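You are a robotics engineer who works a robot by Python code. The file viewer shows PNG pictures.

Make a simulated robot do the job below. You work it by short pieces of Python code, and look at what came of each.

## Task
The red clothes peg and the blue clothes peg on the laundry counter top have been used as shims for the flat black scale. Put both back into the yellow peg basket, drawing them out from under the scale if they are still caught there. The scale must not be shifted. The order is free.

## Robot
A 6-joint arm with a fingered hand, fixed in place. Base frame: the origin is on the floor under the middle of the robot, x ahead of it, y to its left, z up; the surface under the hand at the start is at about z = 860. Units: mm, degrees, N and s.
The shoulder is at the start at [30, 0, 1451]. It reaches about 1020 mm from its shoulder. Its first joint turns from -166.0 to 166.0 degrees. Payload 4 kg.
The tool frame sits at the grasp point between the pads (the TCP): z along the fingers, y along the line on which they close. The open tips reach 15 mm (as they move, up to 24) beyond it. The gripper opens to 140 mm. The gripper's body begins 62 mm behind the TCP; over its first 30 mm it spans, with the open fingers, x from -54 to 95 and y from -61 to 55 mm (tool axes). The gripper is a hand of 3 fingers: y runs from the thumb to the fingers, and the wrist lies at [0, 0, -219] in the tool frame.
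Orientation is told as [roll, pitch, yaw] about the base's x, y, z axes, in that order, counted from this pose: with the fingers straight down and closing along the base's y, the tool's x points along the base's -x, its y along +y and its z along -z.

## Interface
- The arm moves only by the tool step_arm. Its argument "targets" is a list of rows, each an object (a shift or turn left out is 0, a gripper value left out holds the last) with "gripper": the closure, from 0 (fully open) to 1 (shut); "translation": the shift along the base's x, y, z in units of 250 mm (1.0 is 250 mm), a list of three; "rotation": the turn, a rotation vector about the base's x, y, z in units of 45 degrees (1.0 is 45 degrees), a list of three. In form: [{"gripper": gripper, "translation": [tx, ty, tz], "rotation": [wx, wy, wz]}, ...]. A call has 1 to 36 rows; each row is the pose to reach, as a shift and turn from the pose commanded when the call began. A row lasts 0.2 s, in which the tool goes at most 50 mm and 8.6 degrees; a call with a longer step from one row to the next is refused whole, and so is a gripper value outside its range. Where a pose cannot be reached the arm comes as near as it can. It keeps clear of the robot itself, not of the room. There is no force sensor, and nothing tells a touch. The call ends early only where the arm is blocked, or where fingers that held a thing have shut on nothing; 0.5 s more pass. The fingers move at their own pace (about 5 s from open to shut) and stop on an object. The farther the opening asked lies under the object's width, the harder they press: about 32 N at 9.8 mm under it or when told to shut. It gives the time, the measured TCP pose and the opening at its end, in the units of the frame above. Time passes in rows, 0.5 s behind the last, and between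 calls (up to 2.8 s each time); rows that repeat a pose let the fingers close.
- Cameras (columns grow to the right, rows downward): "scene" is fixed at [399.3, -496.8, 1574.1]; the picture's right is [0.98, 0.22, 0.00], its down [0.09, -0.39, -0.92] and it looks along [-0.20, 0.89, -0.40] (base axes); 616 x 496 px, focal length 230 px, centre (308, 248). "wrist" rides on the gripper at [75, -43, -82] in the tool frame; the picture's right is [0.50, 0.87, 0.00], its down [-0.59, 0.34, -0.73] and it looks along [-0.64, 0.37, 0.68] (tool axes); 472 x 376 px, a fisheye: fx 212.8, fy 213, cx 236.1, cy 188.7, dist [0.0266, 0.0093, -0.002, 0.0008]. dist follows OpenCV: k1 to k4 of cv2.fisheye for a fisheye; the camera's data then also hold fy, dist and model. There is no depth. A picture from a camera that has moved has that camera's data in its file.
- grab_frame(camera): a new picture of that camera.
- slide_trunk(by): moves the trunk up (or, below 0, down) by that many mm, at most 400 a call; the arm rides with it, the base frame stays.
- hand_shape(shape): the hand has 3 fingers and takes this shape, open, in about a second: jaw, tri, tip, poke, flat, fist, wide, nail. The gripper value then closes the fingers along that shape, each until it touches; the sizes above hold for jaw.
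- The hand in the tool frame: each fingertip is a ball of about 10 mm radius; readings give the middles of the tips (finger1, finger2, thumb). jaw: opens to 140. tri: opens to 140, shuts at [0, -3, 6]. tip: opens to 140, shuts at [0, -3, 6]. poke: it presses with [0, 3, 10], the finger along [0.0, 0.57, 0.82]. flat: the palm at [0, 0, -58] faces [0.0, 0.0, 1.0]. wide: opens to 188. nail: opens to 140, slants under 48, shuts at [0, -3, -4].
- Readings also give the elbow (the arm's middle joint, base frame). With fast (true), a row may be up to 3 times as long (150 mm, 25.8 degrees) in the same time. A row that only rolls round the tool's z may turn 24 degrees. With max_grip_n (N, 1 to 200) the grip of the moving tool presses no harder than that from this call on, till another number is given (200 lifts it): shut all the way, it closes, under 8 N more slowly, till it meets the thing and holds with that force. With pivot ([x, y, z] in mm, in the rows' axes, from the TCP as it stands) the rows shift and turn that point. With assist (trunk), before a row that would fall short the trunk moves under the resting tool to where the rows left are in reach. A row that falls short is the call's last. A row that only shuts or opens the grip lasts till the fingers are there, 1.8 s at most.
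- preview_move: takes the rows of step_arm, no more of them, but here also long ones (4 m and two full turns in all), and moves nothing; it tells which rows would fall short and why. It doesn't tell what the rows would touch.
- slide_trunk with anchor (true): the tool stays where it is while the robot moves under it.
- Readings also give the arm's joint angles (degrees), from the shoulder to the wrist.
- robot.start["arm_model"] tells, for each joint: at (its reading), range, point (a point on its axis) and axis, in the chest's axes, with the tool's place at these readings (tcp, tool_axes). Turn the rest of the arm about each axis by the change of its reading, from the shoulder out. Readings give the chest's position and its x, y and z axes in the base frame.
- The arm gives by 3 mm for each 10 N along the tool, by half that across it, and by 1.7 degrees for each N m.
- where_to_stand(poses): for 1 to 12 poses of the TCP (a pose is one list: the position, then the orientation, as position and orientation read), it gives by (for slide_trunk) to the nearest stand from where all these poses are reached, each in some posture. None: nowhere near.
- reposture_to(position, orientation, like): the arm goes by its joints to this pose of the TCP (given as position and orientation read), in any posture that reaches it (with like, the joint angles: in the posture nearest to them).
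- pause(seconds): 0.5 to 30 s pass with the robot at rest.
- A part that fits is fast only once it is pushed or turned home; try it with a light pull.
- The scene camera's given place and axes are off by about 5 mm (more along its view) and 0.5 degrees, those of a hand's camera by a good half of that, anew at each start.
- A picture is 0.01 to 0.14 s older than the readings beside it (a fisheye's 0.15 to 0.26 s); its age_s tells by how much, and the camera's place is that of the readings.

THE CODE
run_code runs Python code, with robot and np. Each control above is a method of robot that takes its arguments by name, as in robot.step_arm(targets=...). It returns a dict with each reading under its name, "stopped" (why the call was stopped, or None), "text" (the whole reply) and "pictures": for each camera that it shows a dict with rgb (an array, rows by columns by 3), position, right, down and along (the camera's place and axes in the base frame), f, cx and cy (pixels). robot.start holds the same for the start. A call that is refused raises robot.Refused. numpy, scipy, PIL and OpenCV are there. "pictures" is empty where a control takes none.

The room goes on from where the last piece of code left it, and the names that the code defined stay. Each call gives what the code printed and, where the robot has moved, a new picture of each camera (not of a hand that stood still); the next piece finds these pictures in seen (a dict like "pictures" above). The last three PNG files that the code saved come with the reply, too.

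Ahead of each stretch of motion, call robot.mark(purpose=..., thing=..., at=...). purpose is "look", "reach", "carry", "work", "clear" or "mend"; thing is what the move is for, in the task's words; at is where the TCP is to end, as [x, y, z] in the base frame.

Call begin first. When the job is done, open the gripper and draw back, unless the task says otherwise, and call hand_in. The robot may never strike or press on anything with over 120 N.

Request:
begin()

```text
The code runs in /workdir/runs/start0.
time: 0.0
position: [-11.1, 584.2, 1208.9]
orientation: [0.0, 0.0, 0.0]
gripper_width: 140.0
shape: jaw
fingertips: [[69.5, 40.2, 5.3], [-70.0, 40.0, 6.6], [0.5, -79.1, 5.9]]
joint angles: [-94.1, 49.0, 0.0, 141.1, 0.0, 90.0, 4.1]
elbow: [9.7, 273.3, 1687.2]
trunk travel left (down, up): [-450.0, 140.0]
chest position: [-0.1, 1.4, 1450.8]
chest axes: [[1.0, -0.0004, 0.0], [0.0004, 1.0, -0.0003], [0.0, 0.0003, 1.0]]
at 0 s; pictures: scene, wrist
```

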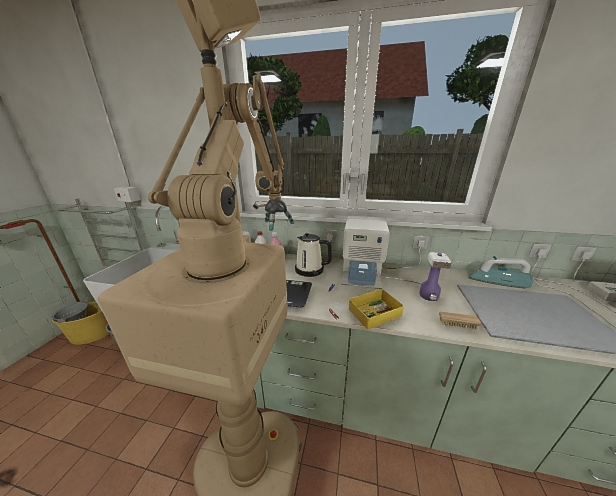

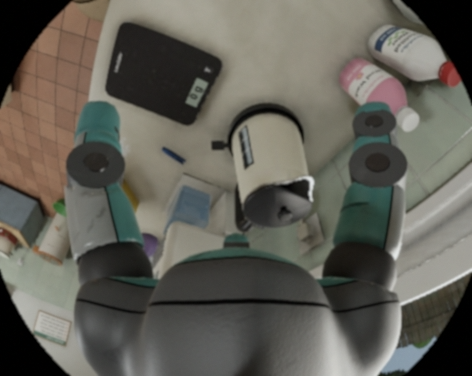

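```python
from PIL import Image
import cv2
s=robot.start
print({k:v for k,v in s.items() if k not in('pictures',)})
for c,p in s['pictures'].items():
    print(c,{k:v for k,v in p.items() if k!='rgb'})
def crop(p,box,k,name):
    im=Image.fromarray(p['rgb'].astype(np.uint8)).crop(box)
    im=im.resize((im.width*k,im.height*k),Image.BICUBIC); im.save(name)
crop(s['pictures']['scene'],(270,225,430,345),7,'a.png')
crop(s['pictures']['wrist'],(60,0,330,280),4,'b.png')
```

```text
{'stopped': None, 'text': 'time: 0.0\nposition: [-11.1, 584.2, 1208.9]\norientation: [0.0, 0.0, 0.0]\ngripper_width: 140.0\nshape: jaw\nfingertips: [[69.5, 40.2, 5.3], [-70.0, 40.0, 6.6], [0.5, -79.1, 5.9]]\njoint angles: [-94.1, 49.0, 0.0, 141.1, 0.0, 90.0, 4.1]\nelbow: [9.7, 273.3, 1687.2]\ntrunk travel left (down, up): [-450.0, 140.0]\nchest position: [-0.1, 1.4, 1450.8]\nchest axes: [[1.0, -0.0004, 0.0], [0.0004, 1.0, -0.0003], [0.0, 0.0003, 1.0]]', 'time': 0.0, 'position': [-11.1, 584.2, 1208.9], 'orientation': [0.0, 0.0, 0.0], 'gripper_width': 140.0, 'shape': 'jaw', 'fingertips': [[69.5, 40.2, 5.3], [-70.0, 40.0, 6.6], [0.5, -79.1, 5.9]], 'joint angles': [-94.1, 49.0, 0.0, 141.1, 0.0, 90.0, 4.1], 'elbow': [9.7, 273.3, 1687.2], 'trunk travel left (down, up)': [-450.0, 140.0], 'chest position': [-0.1, 1.4, 1450.8], 'chest axes': [[1.0, -0.0004, 0.0], [0.0004, 1.0, -0.0003], [0.0, 0.0003, 1.0]], 'arm_model': {'at': [-94.13, 49.02, 0.0, 141.08, 0.0, 90.0, 4.15], 'range': [[-164.0, 164.0], [-52.0, 84.0], [0.0, 0.0], [28.0, 167.0], [-164.0, 164.0], [-115.0, 115.0], [-172.0, 172.0]], 'point': [[30.0, -0.4, -165.4], [30.0, -0.5, 0.2], [24.1, 81.7, 71.9], [10.2, 273.6, 239.0], [-5.0, 484.2, -22.3], [-12.2, 583.9, -22.3], [-12.2, 584.0, -87.3]], 'axis': [[0.0, 0.0003, -1.0], [0.0, 0.0, 0.0], [0.0, 0.0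, 0.0], [0.0, 0.0, 0.0], [-0.072, 0.9974, 0.0003], [-0.9974, -0.0719, -0.0001], [0.0001, 0.0003, -1.0]], 'slides': [False, False, False, False, False, False, False], 'tcp': [-12.1, 584.0, -241.3], 'tool_axes': [[-1.0, 0.0004, -0.0001], [0.0004, 1.0, 0.0003], [0.0001, 0.0003, -1.0]]}}
scene {'position': array([ 399.3, -496.8, 1574.1]), 'right': array([0.9754, 0.2204, 0.    ]), 'down': array([ 0.0879, -0.389 , -0.9171]), 'along': array([-0.2021,  0.8945, -0.3988]), 'f': 230.4, 'cx': 308.0, 'cy': 248.0, 'age_s': 0.06}
wrist {'position': array([ -85.9,  541.1, 1291. ]), 'right': array([-0.4991,  0.8665, -0.0009]), 'down': array([0.5887, 0.3398, 0.7335]), 'along': array([ 0.6359,  0.3655, -0.6797]), 'f': 212.8, 'cx': 236.1, 'cy': 188.7, 'fy': 213.0, 'dist': array([ 0.0266,  0.0093, -0.002 ,  0.0008]), 'model': 'fisheye', 'age_s': 0.174}
at 0 s; pictures: a.png, b.png
```

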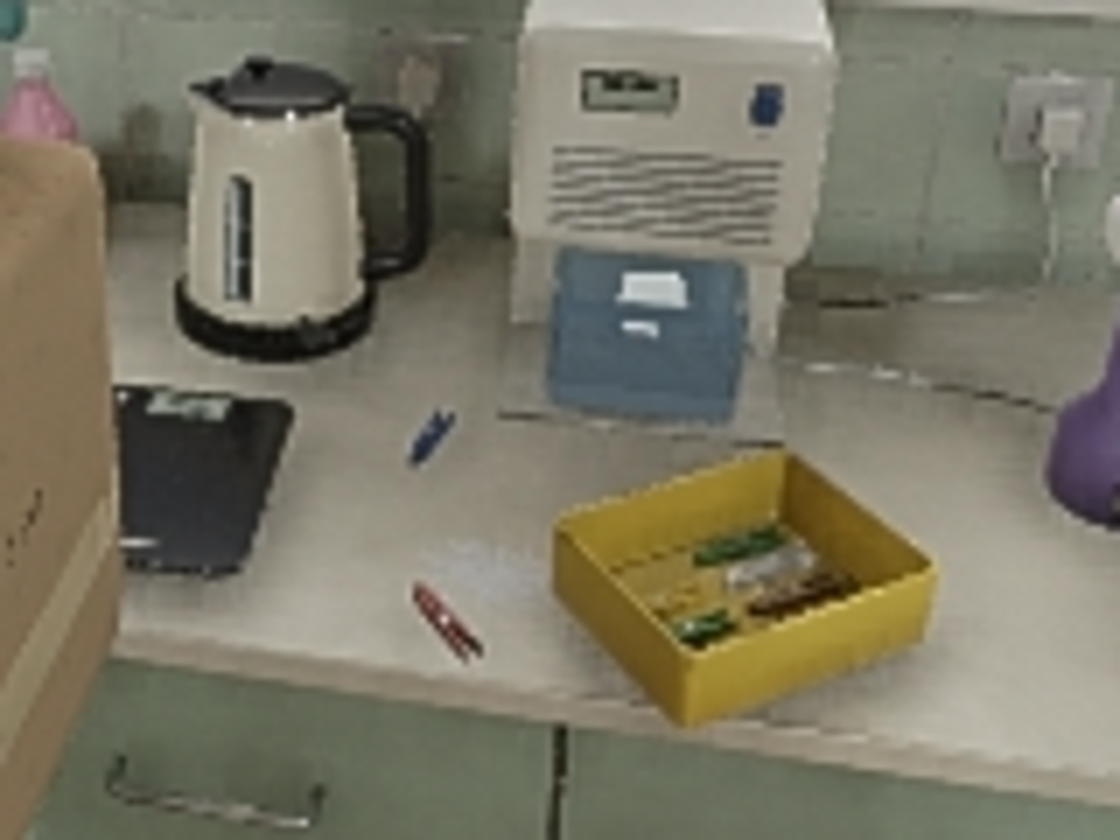

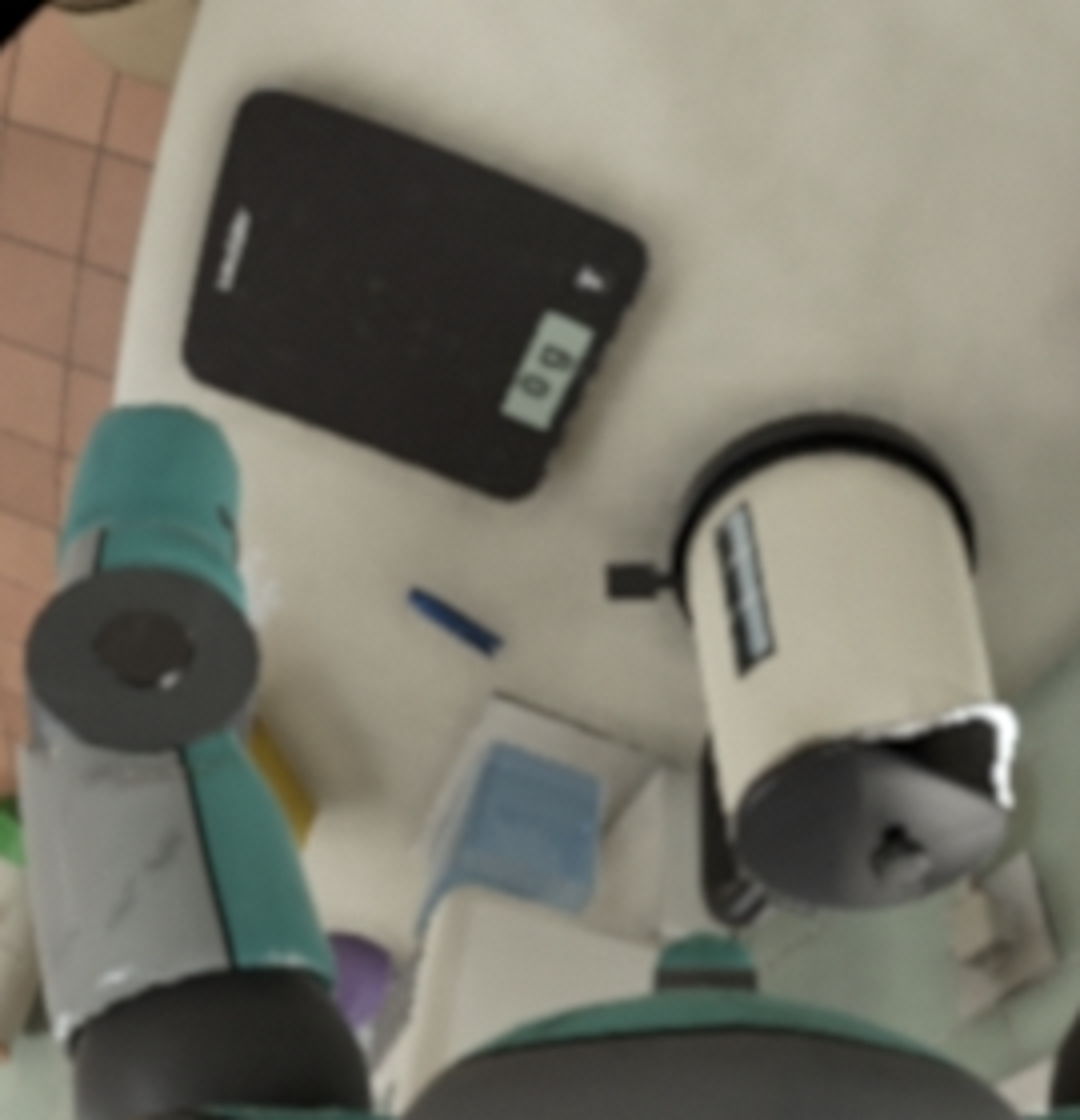

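```python
from scipy.spatial.transform import Rotation as Rot
def ray(p,u,v):
    if p.get('model')=='fisheye':
        x=(u-p['cx'])/p['f']; y=(v-p['cy'])/p['fy']; td=np.hypot(x,y); t=td; k=p['dist']
        for _ in range(30): t=td/(1+k[0]*t**2+k[1]*t**4+k[2]*t**6+k[3]*t**8)
        d=np.array([np.sin(t)*x/max(td,1e-9),np.sin(t)*y/max(td,1e-9),np.cos(t)])
    else: d=np.array([(u-p['cx'])/p['f'],(v-p['cy'])/p['f'],1])
    w=d[0]*np.array(p['right'])+d[1]*np.array(p['down'])+d[2]*np.array(p['along'])
    return w/np.linalg.norm(w)
def hit(p,u,v,z):
    d=ray(p,u,v); o=np.array(p['position']); return o+d*(z-o[2])/d[2]
def proj(p,P):
    q=np.asarray(P,float)-np.array(p['position'])
    x=q@np.array(p['right']);y=q@np.array(p['down']);z=q@np.array(p['along'])
    if p.get('model')=='fisheye':
        r=np.hypot(x,y)+1e-9;t=np.arctan2(r,z);k=p['dist']
        td=t*(1+k[0]*t**2+k[1]*t**4+k[2]*t**6+k[3]*t**8)
        return np.stack([p['cx']+p['f']*td*x/r,p['cy']+p['fy']*td*y/r],-1)
    return np.stack([p['cx']+p['f']*x/z,p['cy']+p['f']*y/z],-1)
def tri(obs):
    A=np.zeros((3,3));b=np.zeros(3)
    for p,u,v in obs:
        d=ray(p,u,v);M=np.eye(3)-np.outer(d,d);A+=M;b+=M@np.array(p['position'])
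    X=np.linalg.solve(A,b)
    return X,[np.round(proj(p,X)-[u,v],1) for p,u,v in obs]
def avg(cam,n=8):
    ps=[robot.grab_frame(camera=cam)['pictures'][cam] for _ in range(n)]
    p=dict(ps[-1]);p['rgb']=np.mean([q['rgb'].astype(float) for q in ps],0);return p
def ortho(p,x0,x1,y0,y1,z,k,name,step=50):
    X,Y=np.meshgrid(np.arange(x0,x1,1/k),np.arange(y1,y0,-1/k))
    uv=proj(p,np.stack([X,Y,np.full_like(X,z)],-1)).astype(np.float32)
    im=cv2.remap(p['rgb'].astype(np.uint8),uv[...,0],uv[...,1],cv2.INTER_CUBIC)
    ov=im.copy()
    for x in range(int(np.ceil(x0/step)*step),int(x1),step):
        cv2.line(ov,(int((x-x0)*k),0),(int((x-x0)*k),im.shape[0]),(0,255,255),1);cv2.putText(im,str(x),(int((x-x0)*k)+2,12),0,.45,(255,0,0),1)
    for y in range(int(np.ceil(y0/step)*step),int(y1),step):
        cv2.line(ov,(0,int((y1-y)*k)),(im.shape[1],int((y1-y)*k)),(0,255,255),1);cv2.putText(im,str(y),(2,int((y1-y)*k)-2),0,.45,(255,0,0),1)
    im=cv2.addWeighted(im,.8,ov,.2,0)
    if name: Image.fromarray(im).save(name)
    return im
S0=avg('scene');W0=avg('wrist')
crop(S0,(315,275,410,335),12,'a.png')
ortho(S0,-100,600,350,900,860,1.6,'b.png');ortho(W0,-100,600,350,900,860,1.6,'c.png')
sc=lambda x,y:(270+x/7-.5,225+y/7-.5)
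wc=lambda x,y:(60+x/4-.5,y/4-.5)
print(tri([(S0,*sc(412,462)),(W0,*wc(412,595))]),tri([(S0,*sc(447,413)),(W0,*wc(500,647))]))
for q in [(416,588),(475,658)]: print(hit(S0,*sc(*q),865))
```

```text
(array([273.44584837, 534.78343551, 873.96224182]), [array([-0.7,  0.6]), array([0.2, 2. ])]) (array([289.57736234, 602.22369694, 875.20626299]), [array([-1.1,  1.1]), array([0.3, 3.2])])
[299.06060846 403.82199844 865.        ]
[346.155992   341.85191859 865.        ]
at 0 s; pictures: a.png, b.png, c.png
```

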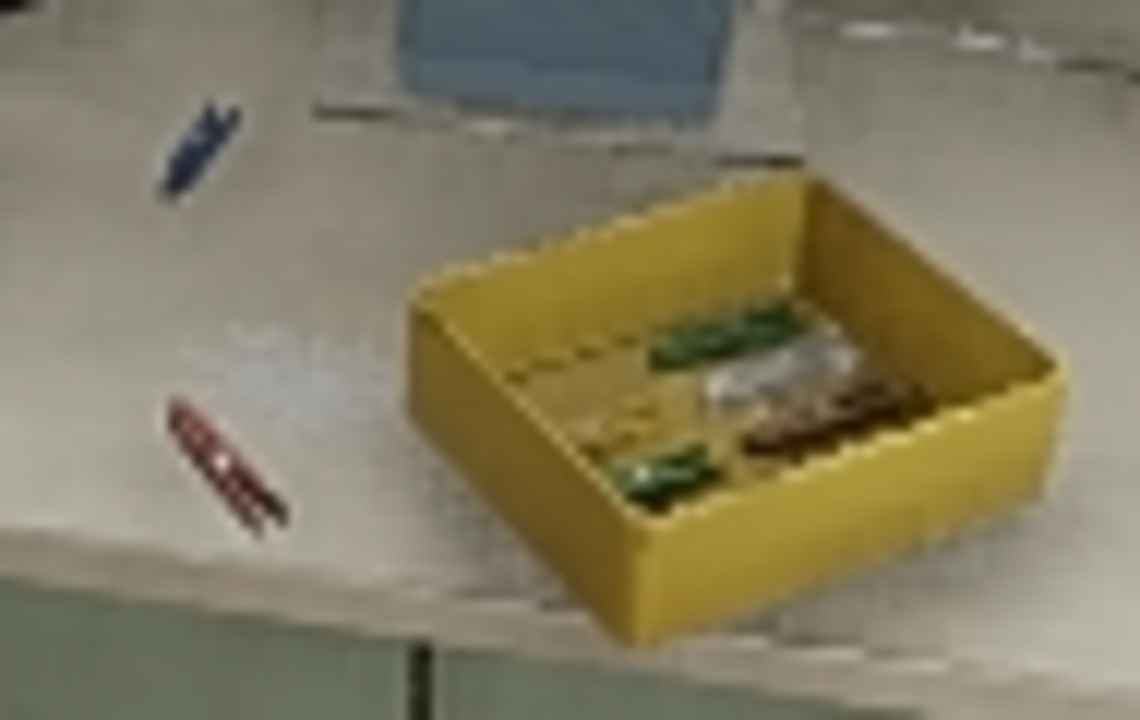

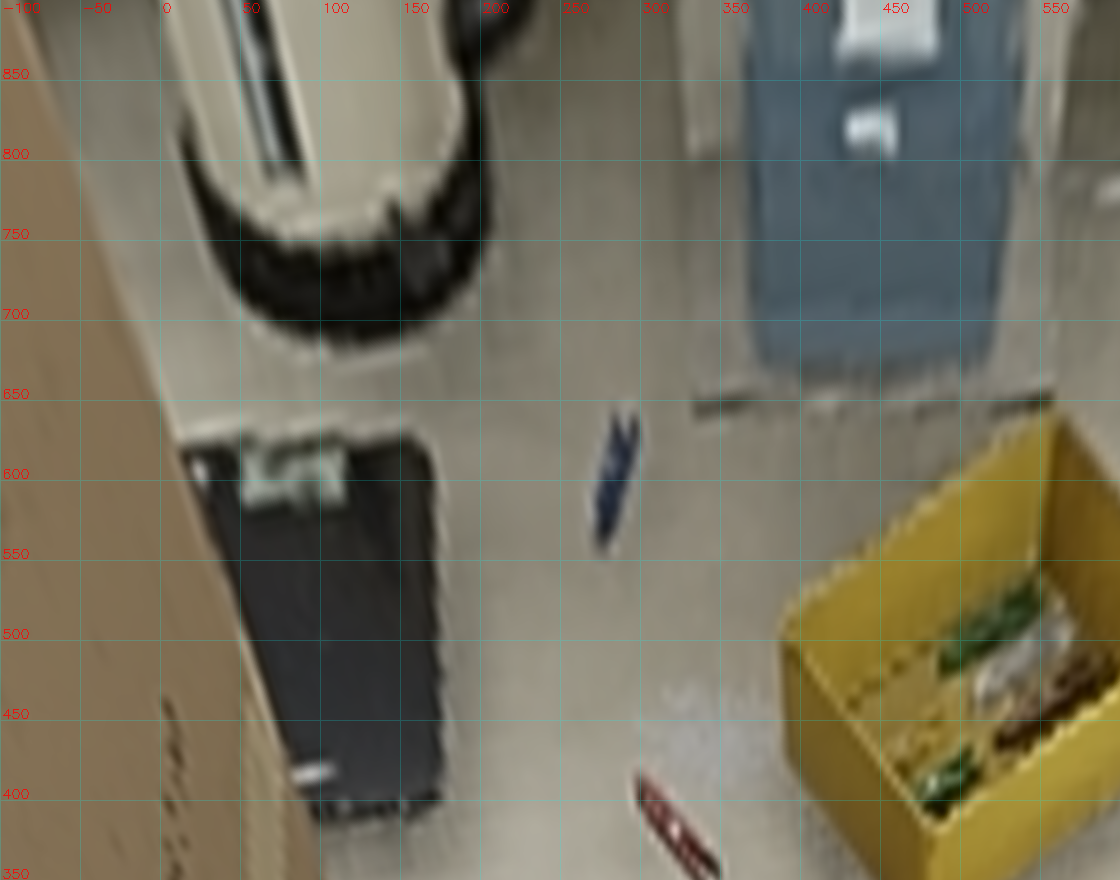

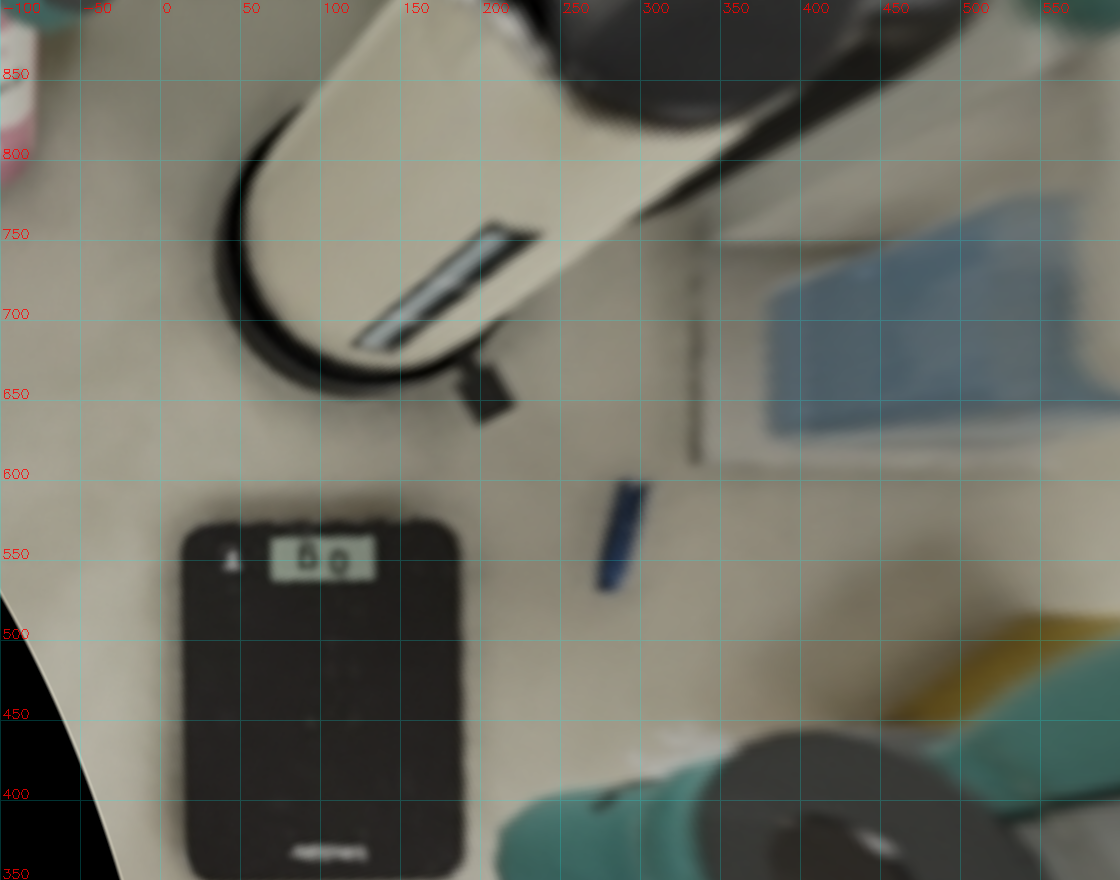

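```python
crop(S0,(230,130,330,240),9,'a.png')
crop(S0,(320,205,410,300),10,'b.png')
crop(W0,(130,130,260,280),7,'c.png')
```

```text
at 0 s; pictures: a.png, b.png, c.png
```

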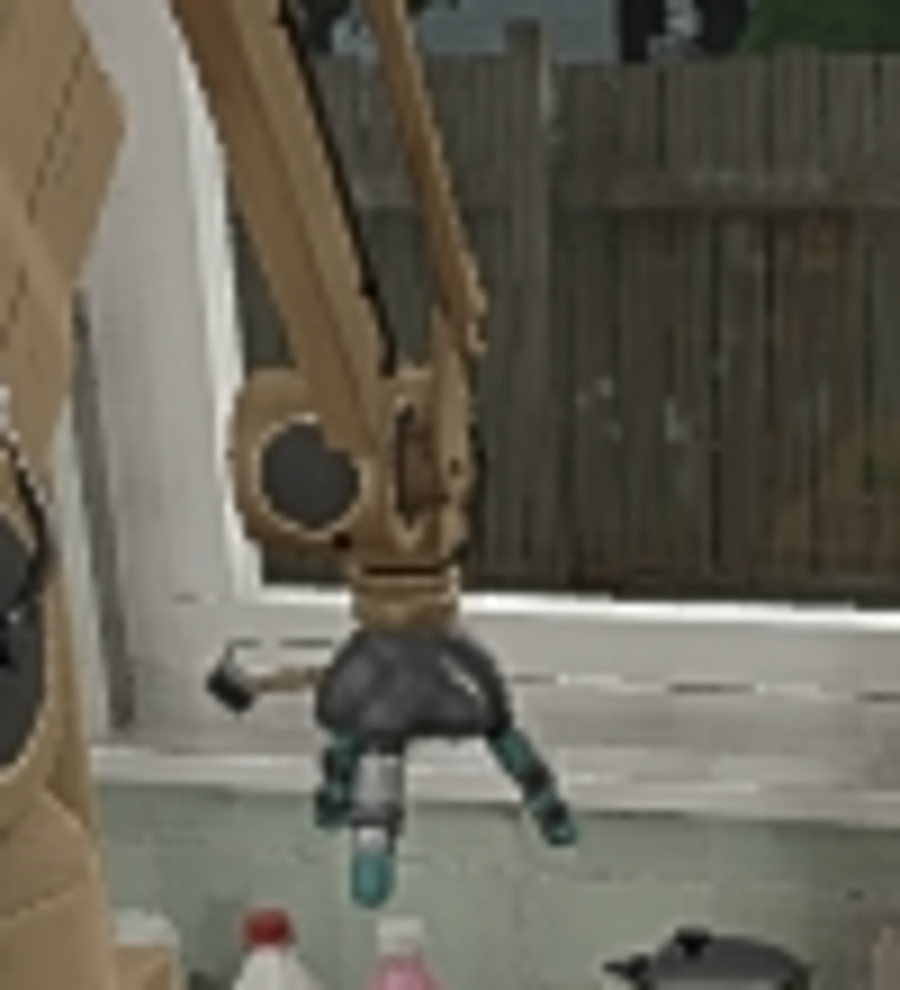

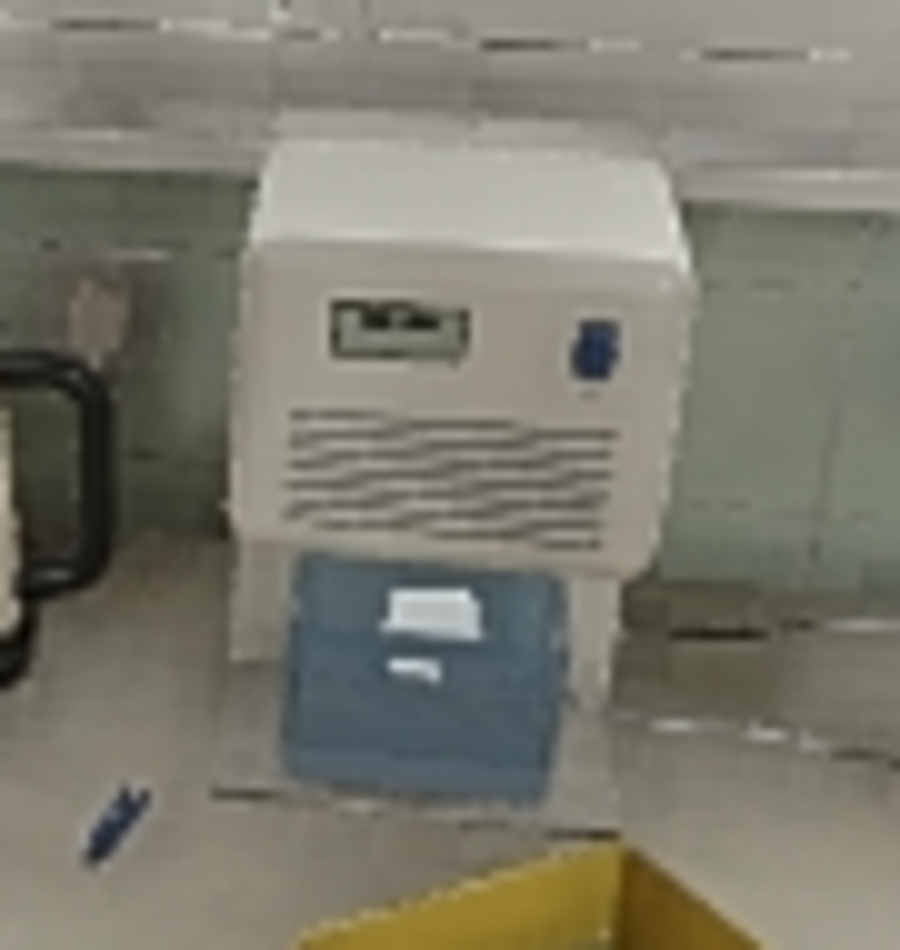

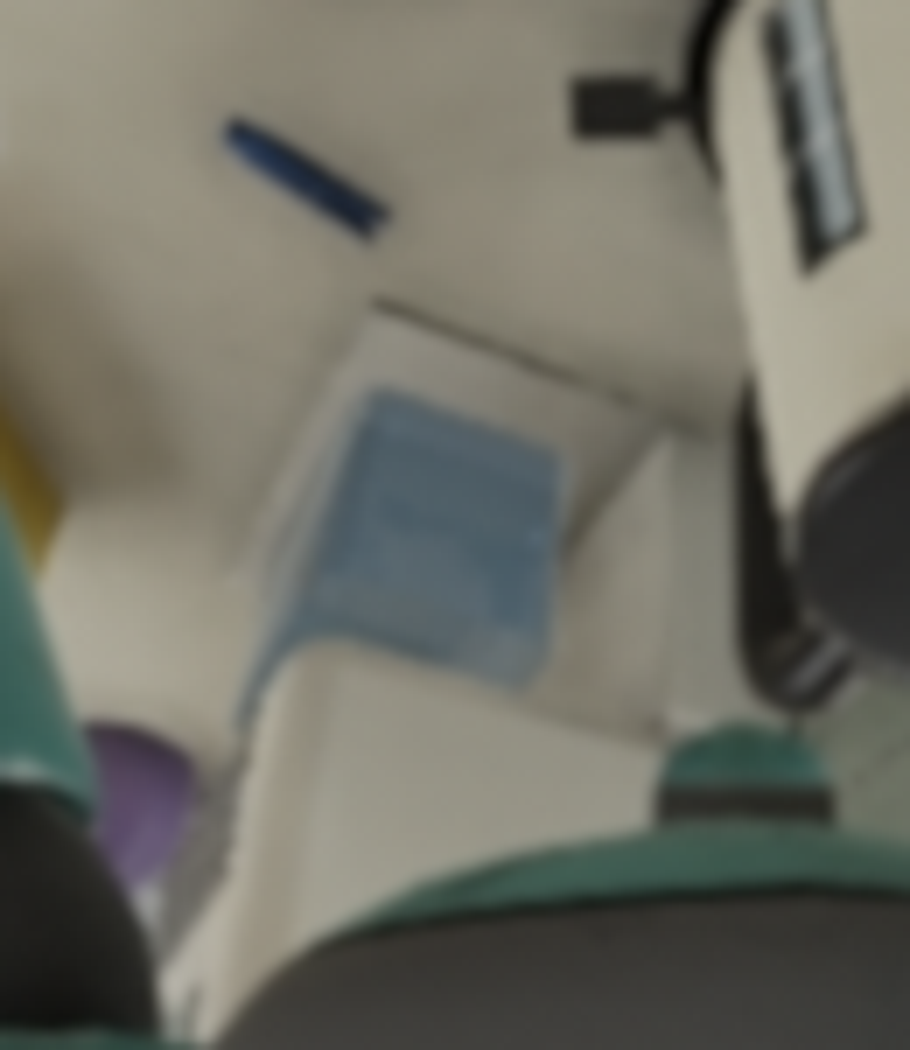

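```python
sb=lambda x,y:(320+x/10-.5,205+y/10-.5)
wb=lambda x,y:(130+x/7-.5,130+y/7-.5)
print('base corner',tri([(S0,*sb(212,795)),(W0,*wb(372,300))]),hit(W0,*wb(372,300),860))
print('upper corner',tri([(S0,*sb(240,540)),(W0,*wb(310,642))]))
d=ray(S0,*sb(250,245));o=S0['position'];print('top',o+d*(620-o[1])/d[1])
sa=lambda x,y:(315+x/12-.5,275+y/12-.5)
for q in [(410,415),(640,645),(1045,495)]: print('bot',hit(S0,*sa(*q),872))
for z in (925,935,945):
    print(z,[np.round(hit(S0,*sa(*q),z)) for q in [(415,298),(645,525),(1065,365),(808,175)]])
R0=np.diag([-1.,1,-1])
def Rof(o): return Rot.from_euler('xyz',o,degrees=True)
cur={'p':np.array(s['position'],float),'R':Rof(s['orientation']),'g':0.}
def rows_for(path):
    out=[]
    for p,R,g in path:
        r={'translation':list((np.array(p)-cur['p'])/250),'rotation':list((R*cur['R'].inv()).as_rotvec(degrees=True)/45)}
        if g is not None: r['gripper']=float(g)
        out.append(r)
    return out
def go(path,**kw):
    r=robot.step_arm(targets=rows_for(path),**kw)
    print(r['text'])
    if r['stopped'] is None: cur['p']=np.array(path[-1][0],float);cur['R']=path[-1][1]
    else: cur['p']=np.array(r['position'],float);cur['R']=Rof(r['orientation'])
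    return r
from scipy.spatial.transform import Slerp
from math import comb
def bez(ctrl,R1,g=None,vmax=40,wmax=7.5,rot_span=(0,1),ease=True,p0=None,Rs=None):
    P=np.array([cur['p'] if p0 is None else p0]+list(ctrl),float);m=len(P)-1
    Ra=cur['R'] if Rs is None else Rs
    sl=Slerp([0,1],Rot.concatenate([Ra,R1]))
    for n in range(1,37):
        t=np.linspace(0,1,n+1)
        if ease: t=.5*t+.5*(3*t**2-2*t**3)
        pts=sum(comb(m,i)*np.outer(t**i*(1-t)**(m-i),P[i]) for i in range(m+1))
        Rr=sl(np.clip((t-rot_span[0])/(rot_span[1]-rot_span[0]),0,1))
        if np.linalg.norm(np.diff(pts,axis=0),axis=1).max()<=vmax and np.degrees((Rr[1:]*Rr[:-1].inv()).magnitude()).max()<=wmax: break
    return [(pts[i],Rr[i],g) for i in range(1,n+1)]
Rb=Rof([0,-8,76]);print('tool axes',np.round(Rb.as_matrix()@R0,2))
path=bez([(150,520,1190),(260,510,1100),(276,535,950)],Rb,g=.72)
print(len(path));print(robot.preview_move(targets=rows_for(path+[((283,560,865),Rb,None),((500,390,980),Rof([0,0,35]),None),((325,350,865),Rof([0,0,-53]),None)]))['text'])
```

```text
base corner (array([330.69584596, 611.27766299, 872.73722705]), [array([-0.9,  1. ]), array([0.2, 2.7])]) [333.91724927 609.22076549 860.        ]
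upper corner (array([ 337.52036227,  618.77744103, 1027.42261215]), [array([-0.7,  1.1]), array([0.4, 3. ])])
top [ 335.61859883  620.         1198.72877529]
bot [392.04488659 411.2796121  872.        ]
bot [479.28321574 301.11073992 872.        ]
bot [630.29527865 416.57576099 872.        ]
925 [array([390., 415., 925.]), array([476., 301., 925.]), array([631., 426., 925.]), array([545., 537., 925.])]
935 [array([390., 401., 935.]), array([474., 288., 935.]), array([627., 412., 935.]), array([543., 521., 935.])]
945 [array([390., 387., 945.]), array([473., 276., 945.]), array([623., 398., 945.]), array([540., 505., 945.])]
tool axes [[-0.24 -0.97  0.03]
 [-0.96  0.24  0.14]
 [-0.14  0.   -0.99]]
13
would fall short: row 14, 15, 16 (row 14: joint 2 at its end (1 is at the shoulder); short by 90.0 mm and 0.0 degrees; the last pose is in reach with the trunk moved by -300.0 mm; with assist the robot looks for a place from which the rows are in reach)
fingertips at the last pose, as now bent (base frame): [[314.0, 430.0, 859.0], [398.0, 318.0, 859.0], [260.0, 302.0, 859.0]]
at 0 s; pictures: scene, wrist
```

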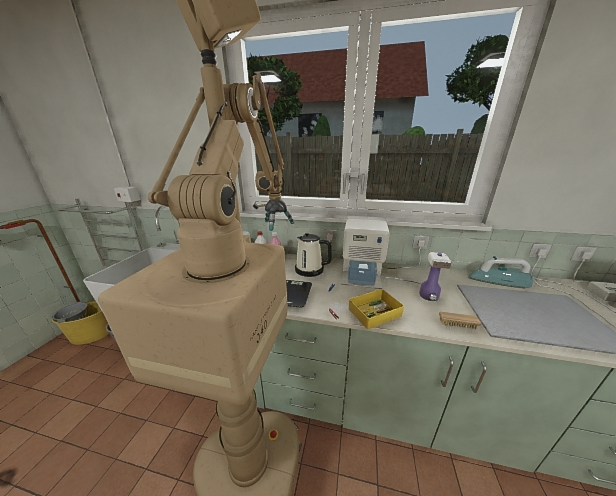

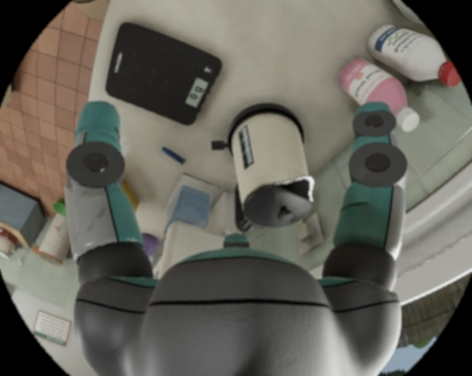

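```python
poses=[[283,560,858,0,-8,76],[283,540,980,0,-8,76],[510,400,990,0,0,35],[510,400,890,0,0,35],[325,350,858,0,0,-53],[325,350,990,0,0,-53]]
print(robot.where_to_stand(poses=poses)['text'])
for z in (1250,1270,1285):
    print(z,[np.round(hit(S0,*q,z)) for q in [(230,318),(287,247),(100,293),(215,272)]])
print([np.round(hit(S0,*sc(*q),872)) for q in [(130,630),(560,700),(1100,775)]])
print([np.round(hit(W0,*wc(*q),860)) for q in [(205,10),(160,160),(115,390)]])
crop(S0,(80,200,340,496),4,'a.png')
```

```text
by: -300.0
1250 [array([ 157., -161., 1250.]), array([ 160.,  222., 1250.]), array([-198., -149., 1250.]), array([  15.,    5., 1250.])]
1270 [array([ 172., -182., 1270.]), array([ 175.,  178., 1270.]), array([-161., -171., 1270.]), array([  38.,  -26., 1270.])]
1285 [array([ 184., -197., 1285.]), array([ 186.,  145., 1285.]), array([-134., -187., 1285.]), array([  56.,  -49., 1285.])]
[array([123., 311., 872.]), array([402., 307., 872.]), array([713., 313., 872.])]
[array([-10., 314., 860.]), array([ 71., 312., 860.]), array([216., 310., 860.])]
at 0 s; pictures: scene, wrist, a.png
```

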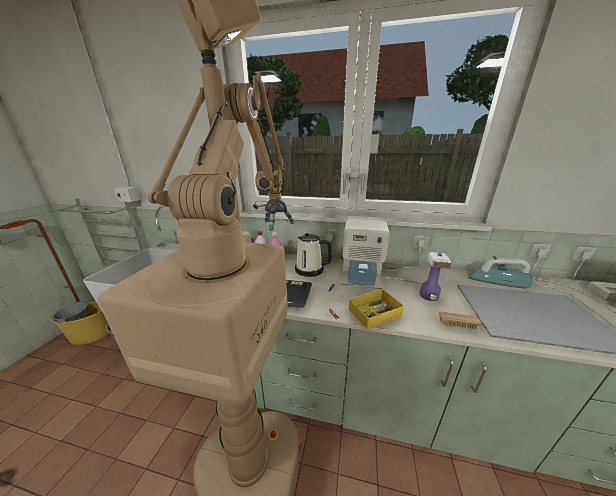

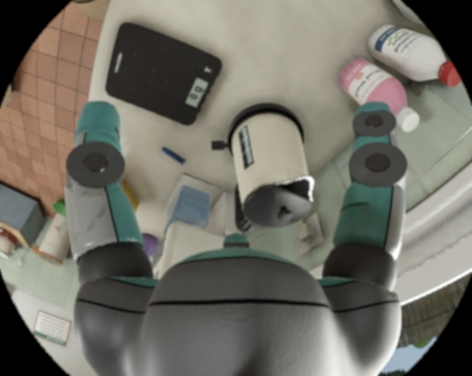

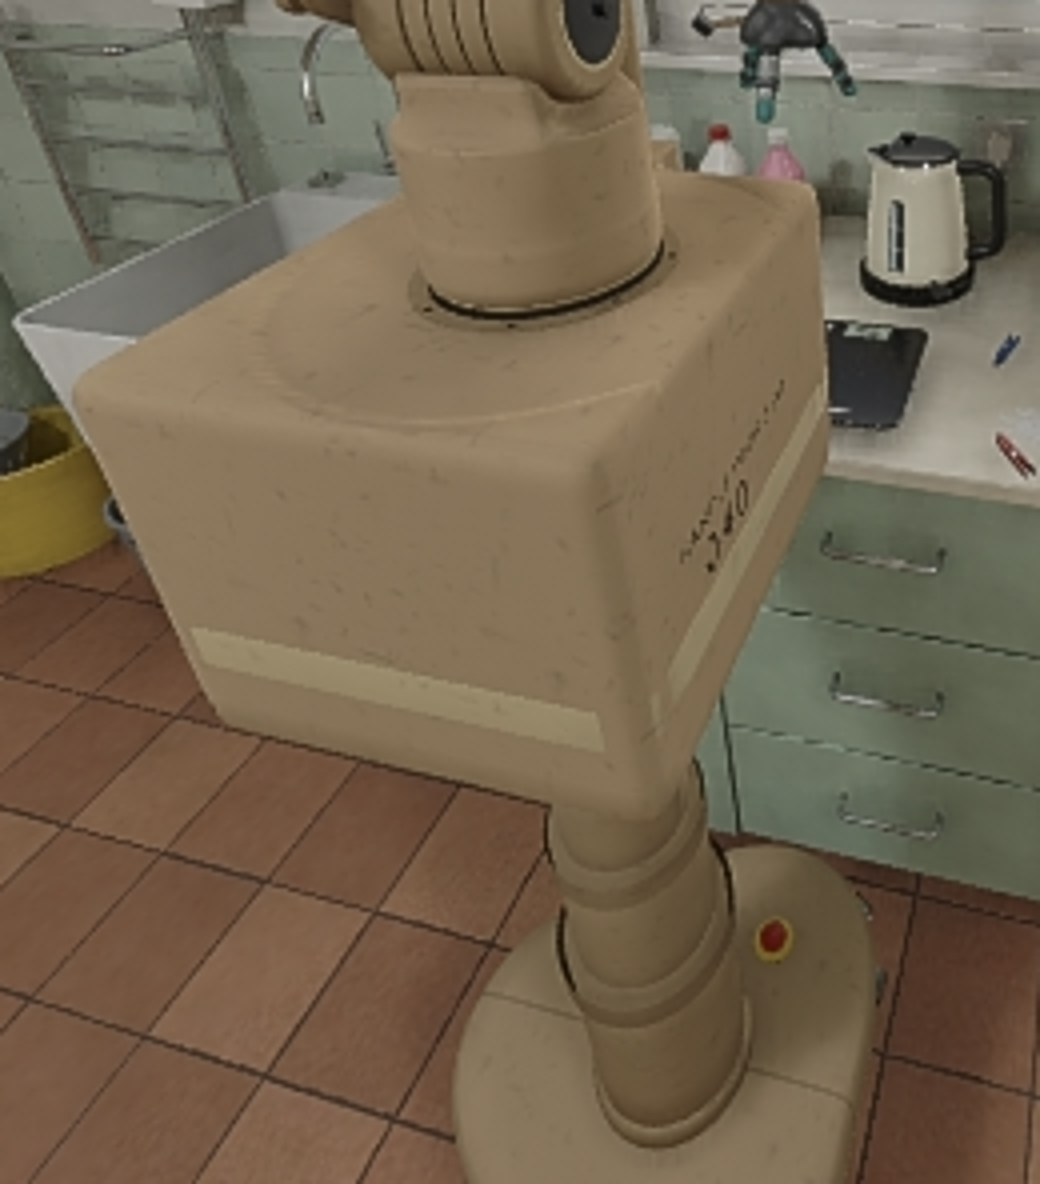

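```python
robot.mark(purpose='reach',thing='blue clothes peg',at=[272,525,935])
r=robot.hand_shape(shape='nail');print(r['text'])
path=bez([(272,525,1235)],Rb,g=.77)
pv=robot.preview_move(targets=rows_for(path));print(len(path),pv['text'])
if 'fall short' not in pv['text'] or 'none' in pv['text'].lower():
    r=go(path)
    if r['stopped'] is None:
        W1=avg('wrist',4)
        r=robot.slide_trunk(by=-300);print(r['text'])
        cur['p']=cur['p']+[0,0,-300]
```

```text
time: 0.9
position: [-11.3, 584.2, 1208.9]
orientation: [0.0, 0.0, 0.0]
gripper_width: 140.0
shape: nail
fingertips: [[69.5, 40.2, 5.3], [-70.0, 40.0, 6.6], [0.5, -79.1, 5.9]]
joint angles: [-94.1, 49.0, 0.0, 141.1, 0.0, 90.0, 4.2]
elbow: [9.7, 273.3, 1687.2]
trunk travel left (down, up): [-450.0, 140.0]
chest position: [-0.1, 1.4, 1450.8]
chest axes: [[1.0, 0.0, 0.0], [0.0, 1.0, -0.0003], [0.0, 0.0003, 1.0]]
13 would fall short: row 2, 3, 4, 5, 6, 7, 8, 9, 10, 11, 12, 13 (row 2: the arm would meet the robot's body; short by 19.0 mm and 5.0 degrees; another posture of the arm reaches the last pose; with assist the robot looks for a place from which the rows are in reach)
fingertips at the last pose, as now bent (base frame): [[216.0, 468.0, 1219.0], [249.0, 603.0, 1239.0], [349.0, 507.0, 1229.0]]
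at 1 s; pictures: scene, wrist
```

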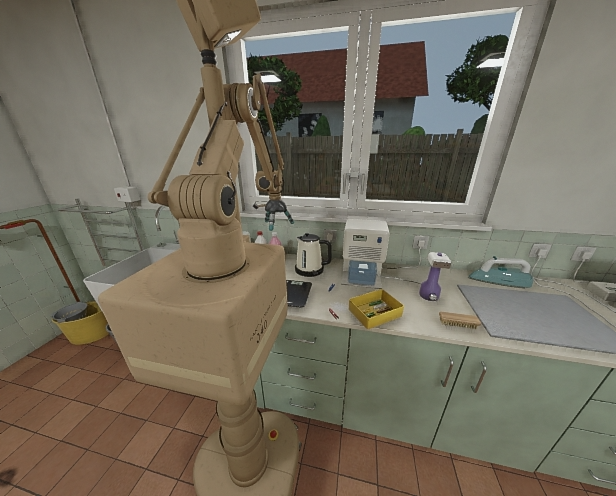

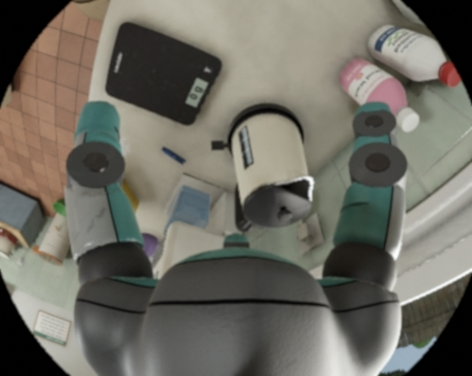

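```python
for ctrl in ([(272,525,1209)],[(140,600,1215),(272,525,1235)],[(140,600,1209),(272,525,1209)],[(150,520,1190),(260,510,1100)],[(140,620,1215),(272,545,1235)],[(140,560,1209),(272,525,1209)]):
  for R in (Rb,Rof([0,0,76])):
    path=bez(ctrl,R,g=.77)
    print(ctrl,len(path),robot.preview_move(targets=rows_for(path))['text'].split('\n')[0])
```

```text
[(272, 525, 1209)] 13 would fall short: row 2, 3, 4, 5, 6, 7, 8, 9, 10, 11, 12, 13 (row 2: the arm would meet the robot's body; short by 11.0 mm and 3.0 degrees; another posture of the arm reaches the last pose; with assist the robot looks for a place from which the rows are in reach)
[(272, 525, 1209)] 13 every row is in reach
[(140, 600, 1215), (272, 525, 1235)] 13 every row is in reach
[(140, 600, 1215), (272, 525, 1235)] 13 every row is in reach
[(140, 600, 1209), (272, 525, 1209)] 13 every row is in reach
[(140, 600, 1209), (272, 525, 1209)] 13 every row is in reach
[(150, 520, 1190), (260, 510, 1100)] 13 would fall short: row 2, 3, 4 (row 2: the arm would meet the robot's body; short by 14.0 mm and 3.0 degrees; another posture of the arm reaches the last pose; with assist the robot looks for a place from which the rows are in reach)
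[(150, 520, 1190), (260, 510, 1100)] 13 every row is in reach
[(140, 620, 1215), (272, 545, 1235)] 13 every row is in reach
[(140, 620, 1215), (272, 545, 1235)] 13 every row is in reach
[(140, 560, 1209), (272, 525, 1209)] 13 would fall short: row 3, 4, 5, 6, 7, 8, 9, 10, 11, 12, 13 (row 3: the arm would meet the robot's body; short by 24.0 mm and 6.0 degrees; another posture of the arm reaches the last pose; with assist the robot looks for a place from which the rows are in reach)
[(140, 560, 1209), (272, 525, 1209)] 13 every row is in reach
at 1 s; pictures: scene, wrist
```

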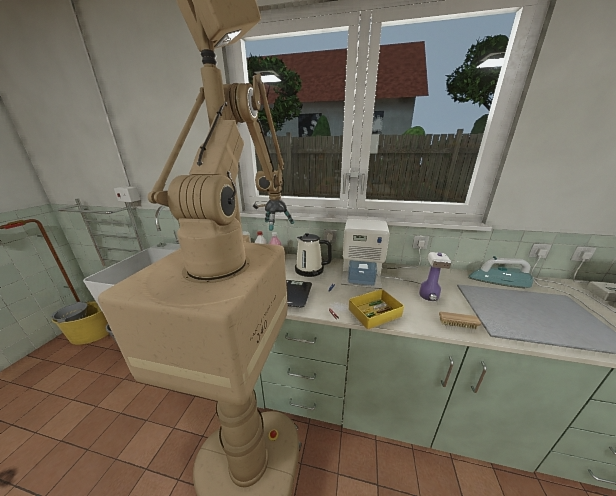

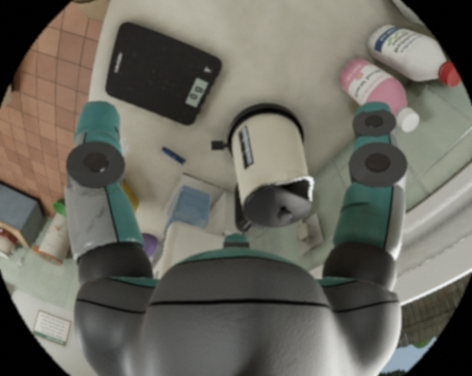

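```python
path=bez([(140,600,1215),(272,525,1235)],Rb,g=.77)
r=go(path)
if r['stopped'] is None:
    W1=avg('wrist',4)
    r=robot.slide_trunk(by=-300);print(r['text'])
    cur['p']=cur['p']+[0,0,-300]
W2=avg('wrist');S2=avg('scene')
ortho(W1,150,700,250,700,865,2,'a.png')
ortho(W2,200,400,470,670,865,5,'b.png',step=10)
crop(S2,(280,200,420,340),7,'c.png')
```

```text
time: 4.0
position: [272.4, 525.0, 1235.4]
orientation: [-0.2, -7.8, 75.8]
gripper_width: 32.1
shape: nail
fingertips: [[22.9, 12.8, -5.1], [-23.2, 12.8, -5.1], [0.1, -25.8, -4.1]]
joint angles: [-64.7, 42.4, 0.0, 142.8, 1.4, 82.3, -101.1]
elbow: [131.7, 223.1, 1721.3]
joints allow a turn about the tool's z of: [270.0, -70.0]
trunk travel left (down, up): [-450.0, 140.0]
chest position: [0.2, 1.3, 1450.8]
chest axes: [[1.0, 0.0, -0.0002], [0.0, 1.0, -0.0002], [0.0002, 0.0002, 1.0]]
time: 8.2
position: [271.6, 525.2, 935.0]
orientation: [-0.1, -7.8, 75.8]
gripper_width: 32.3
shape: nail
fingertips: [[22.9, 12.8, -5.1], [-23.2, 12.8, -5.1], [0.1, -25.8, -4.1]]
joint angles: [-64.8, 42.4, 0.0, 142.8, 1.5, 82.3, -101.1]
elbow: [133.3, 219.9, 1420.6]
trunk travel left (down, up): [-150.0, 440.0]
chest position: [0.1, 1.4, 1150.6]
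chest axes: [[1.0, 0.0, -0.0001], [0.0, 1.0, -0.0002], [0.0001, 0.0002, 1.0]]
at 8 s; pictures: scene, wrist, a.png, b.png, c.png
```

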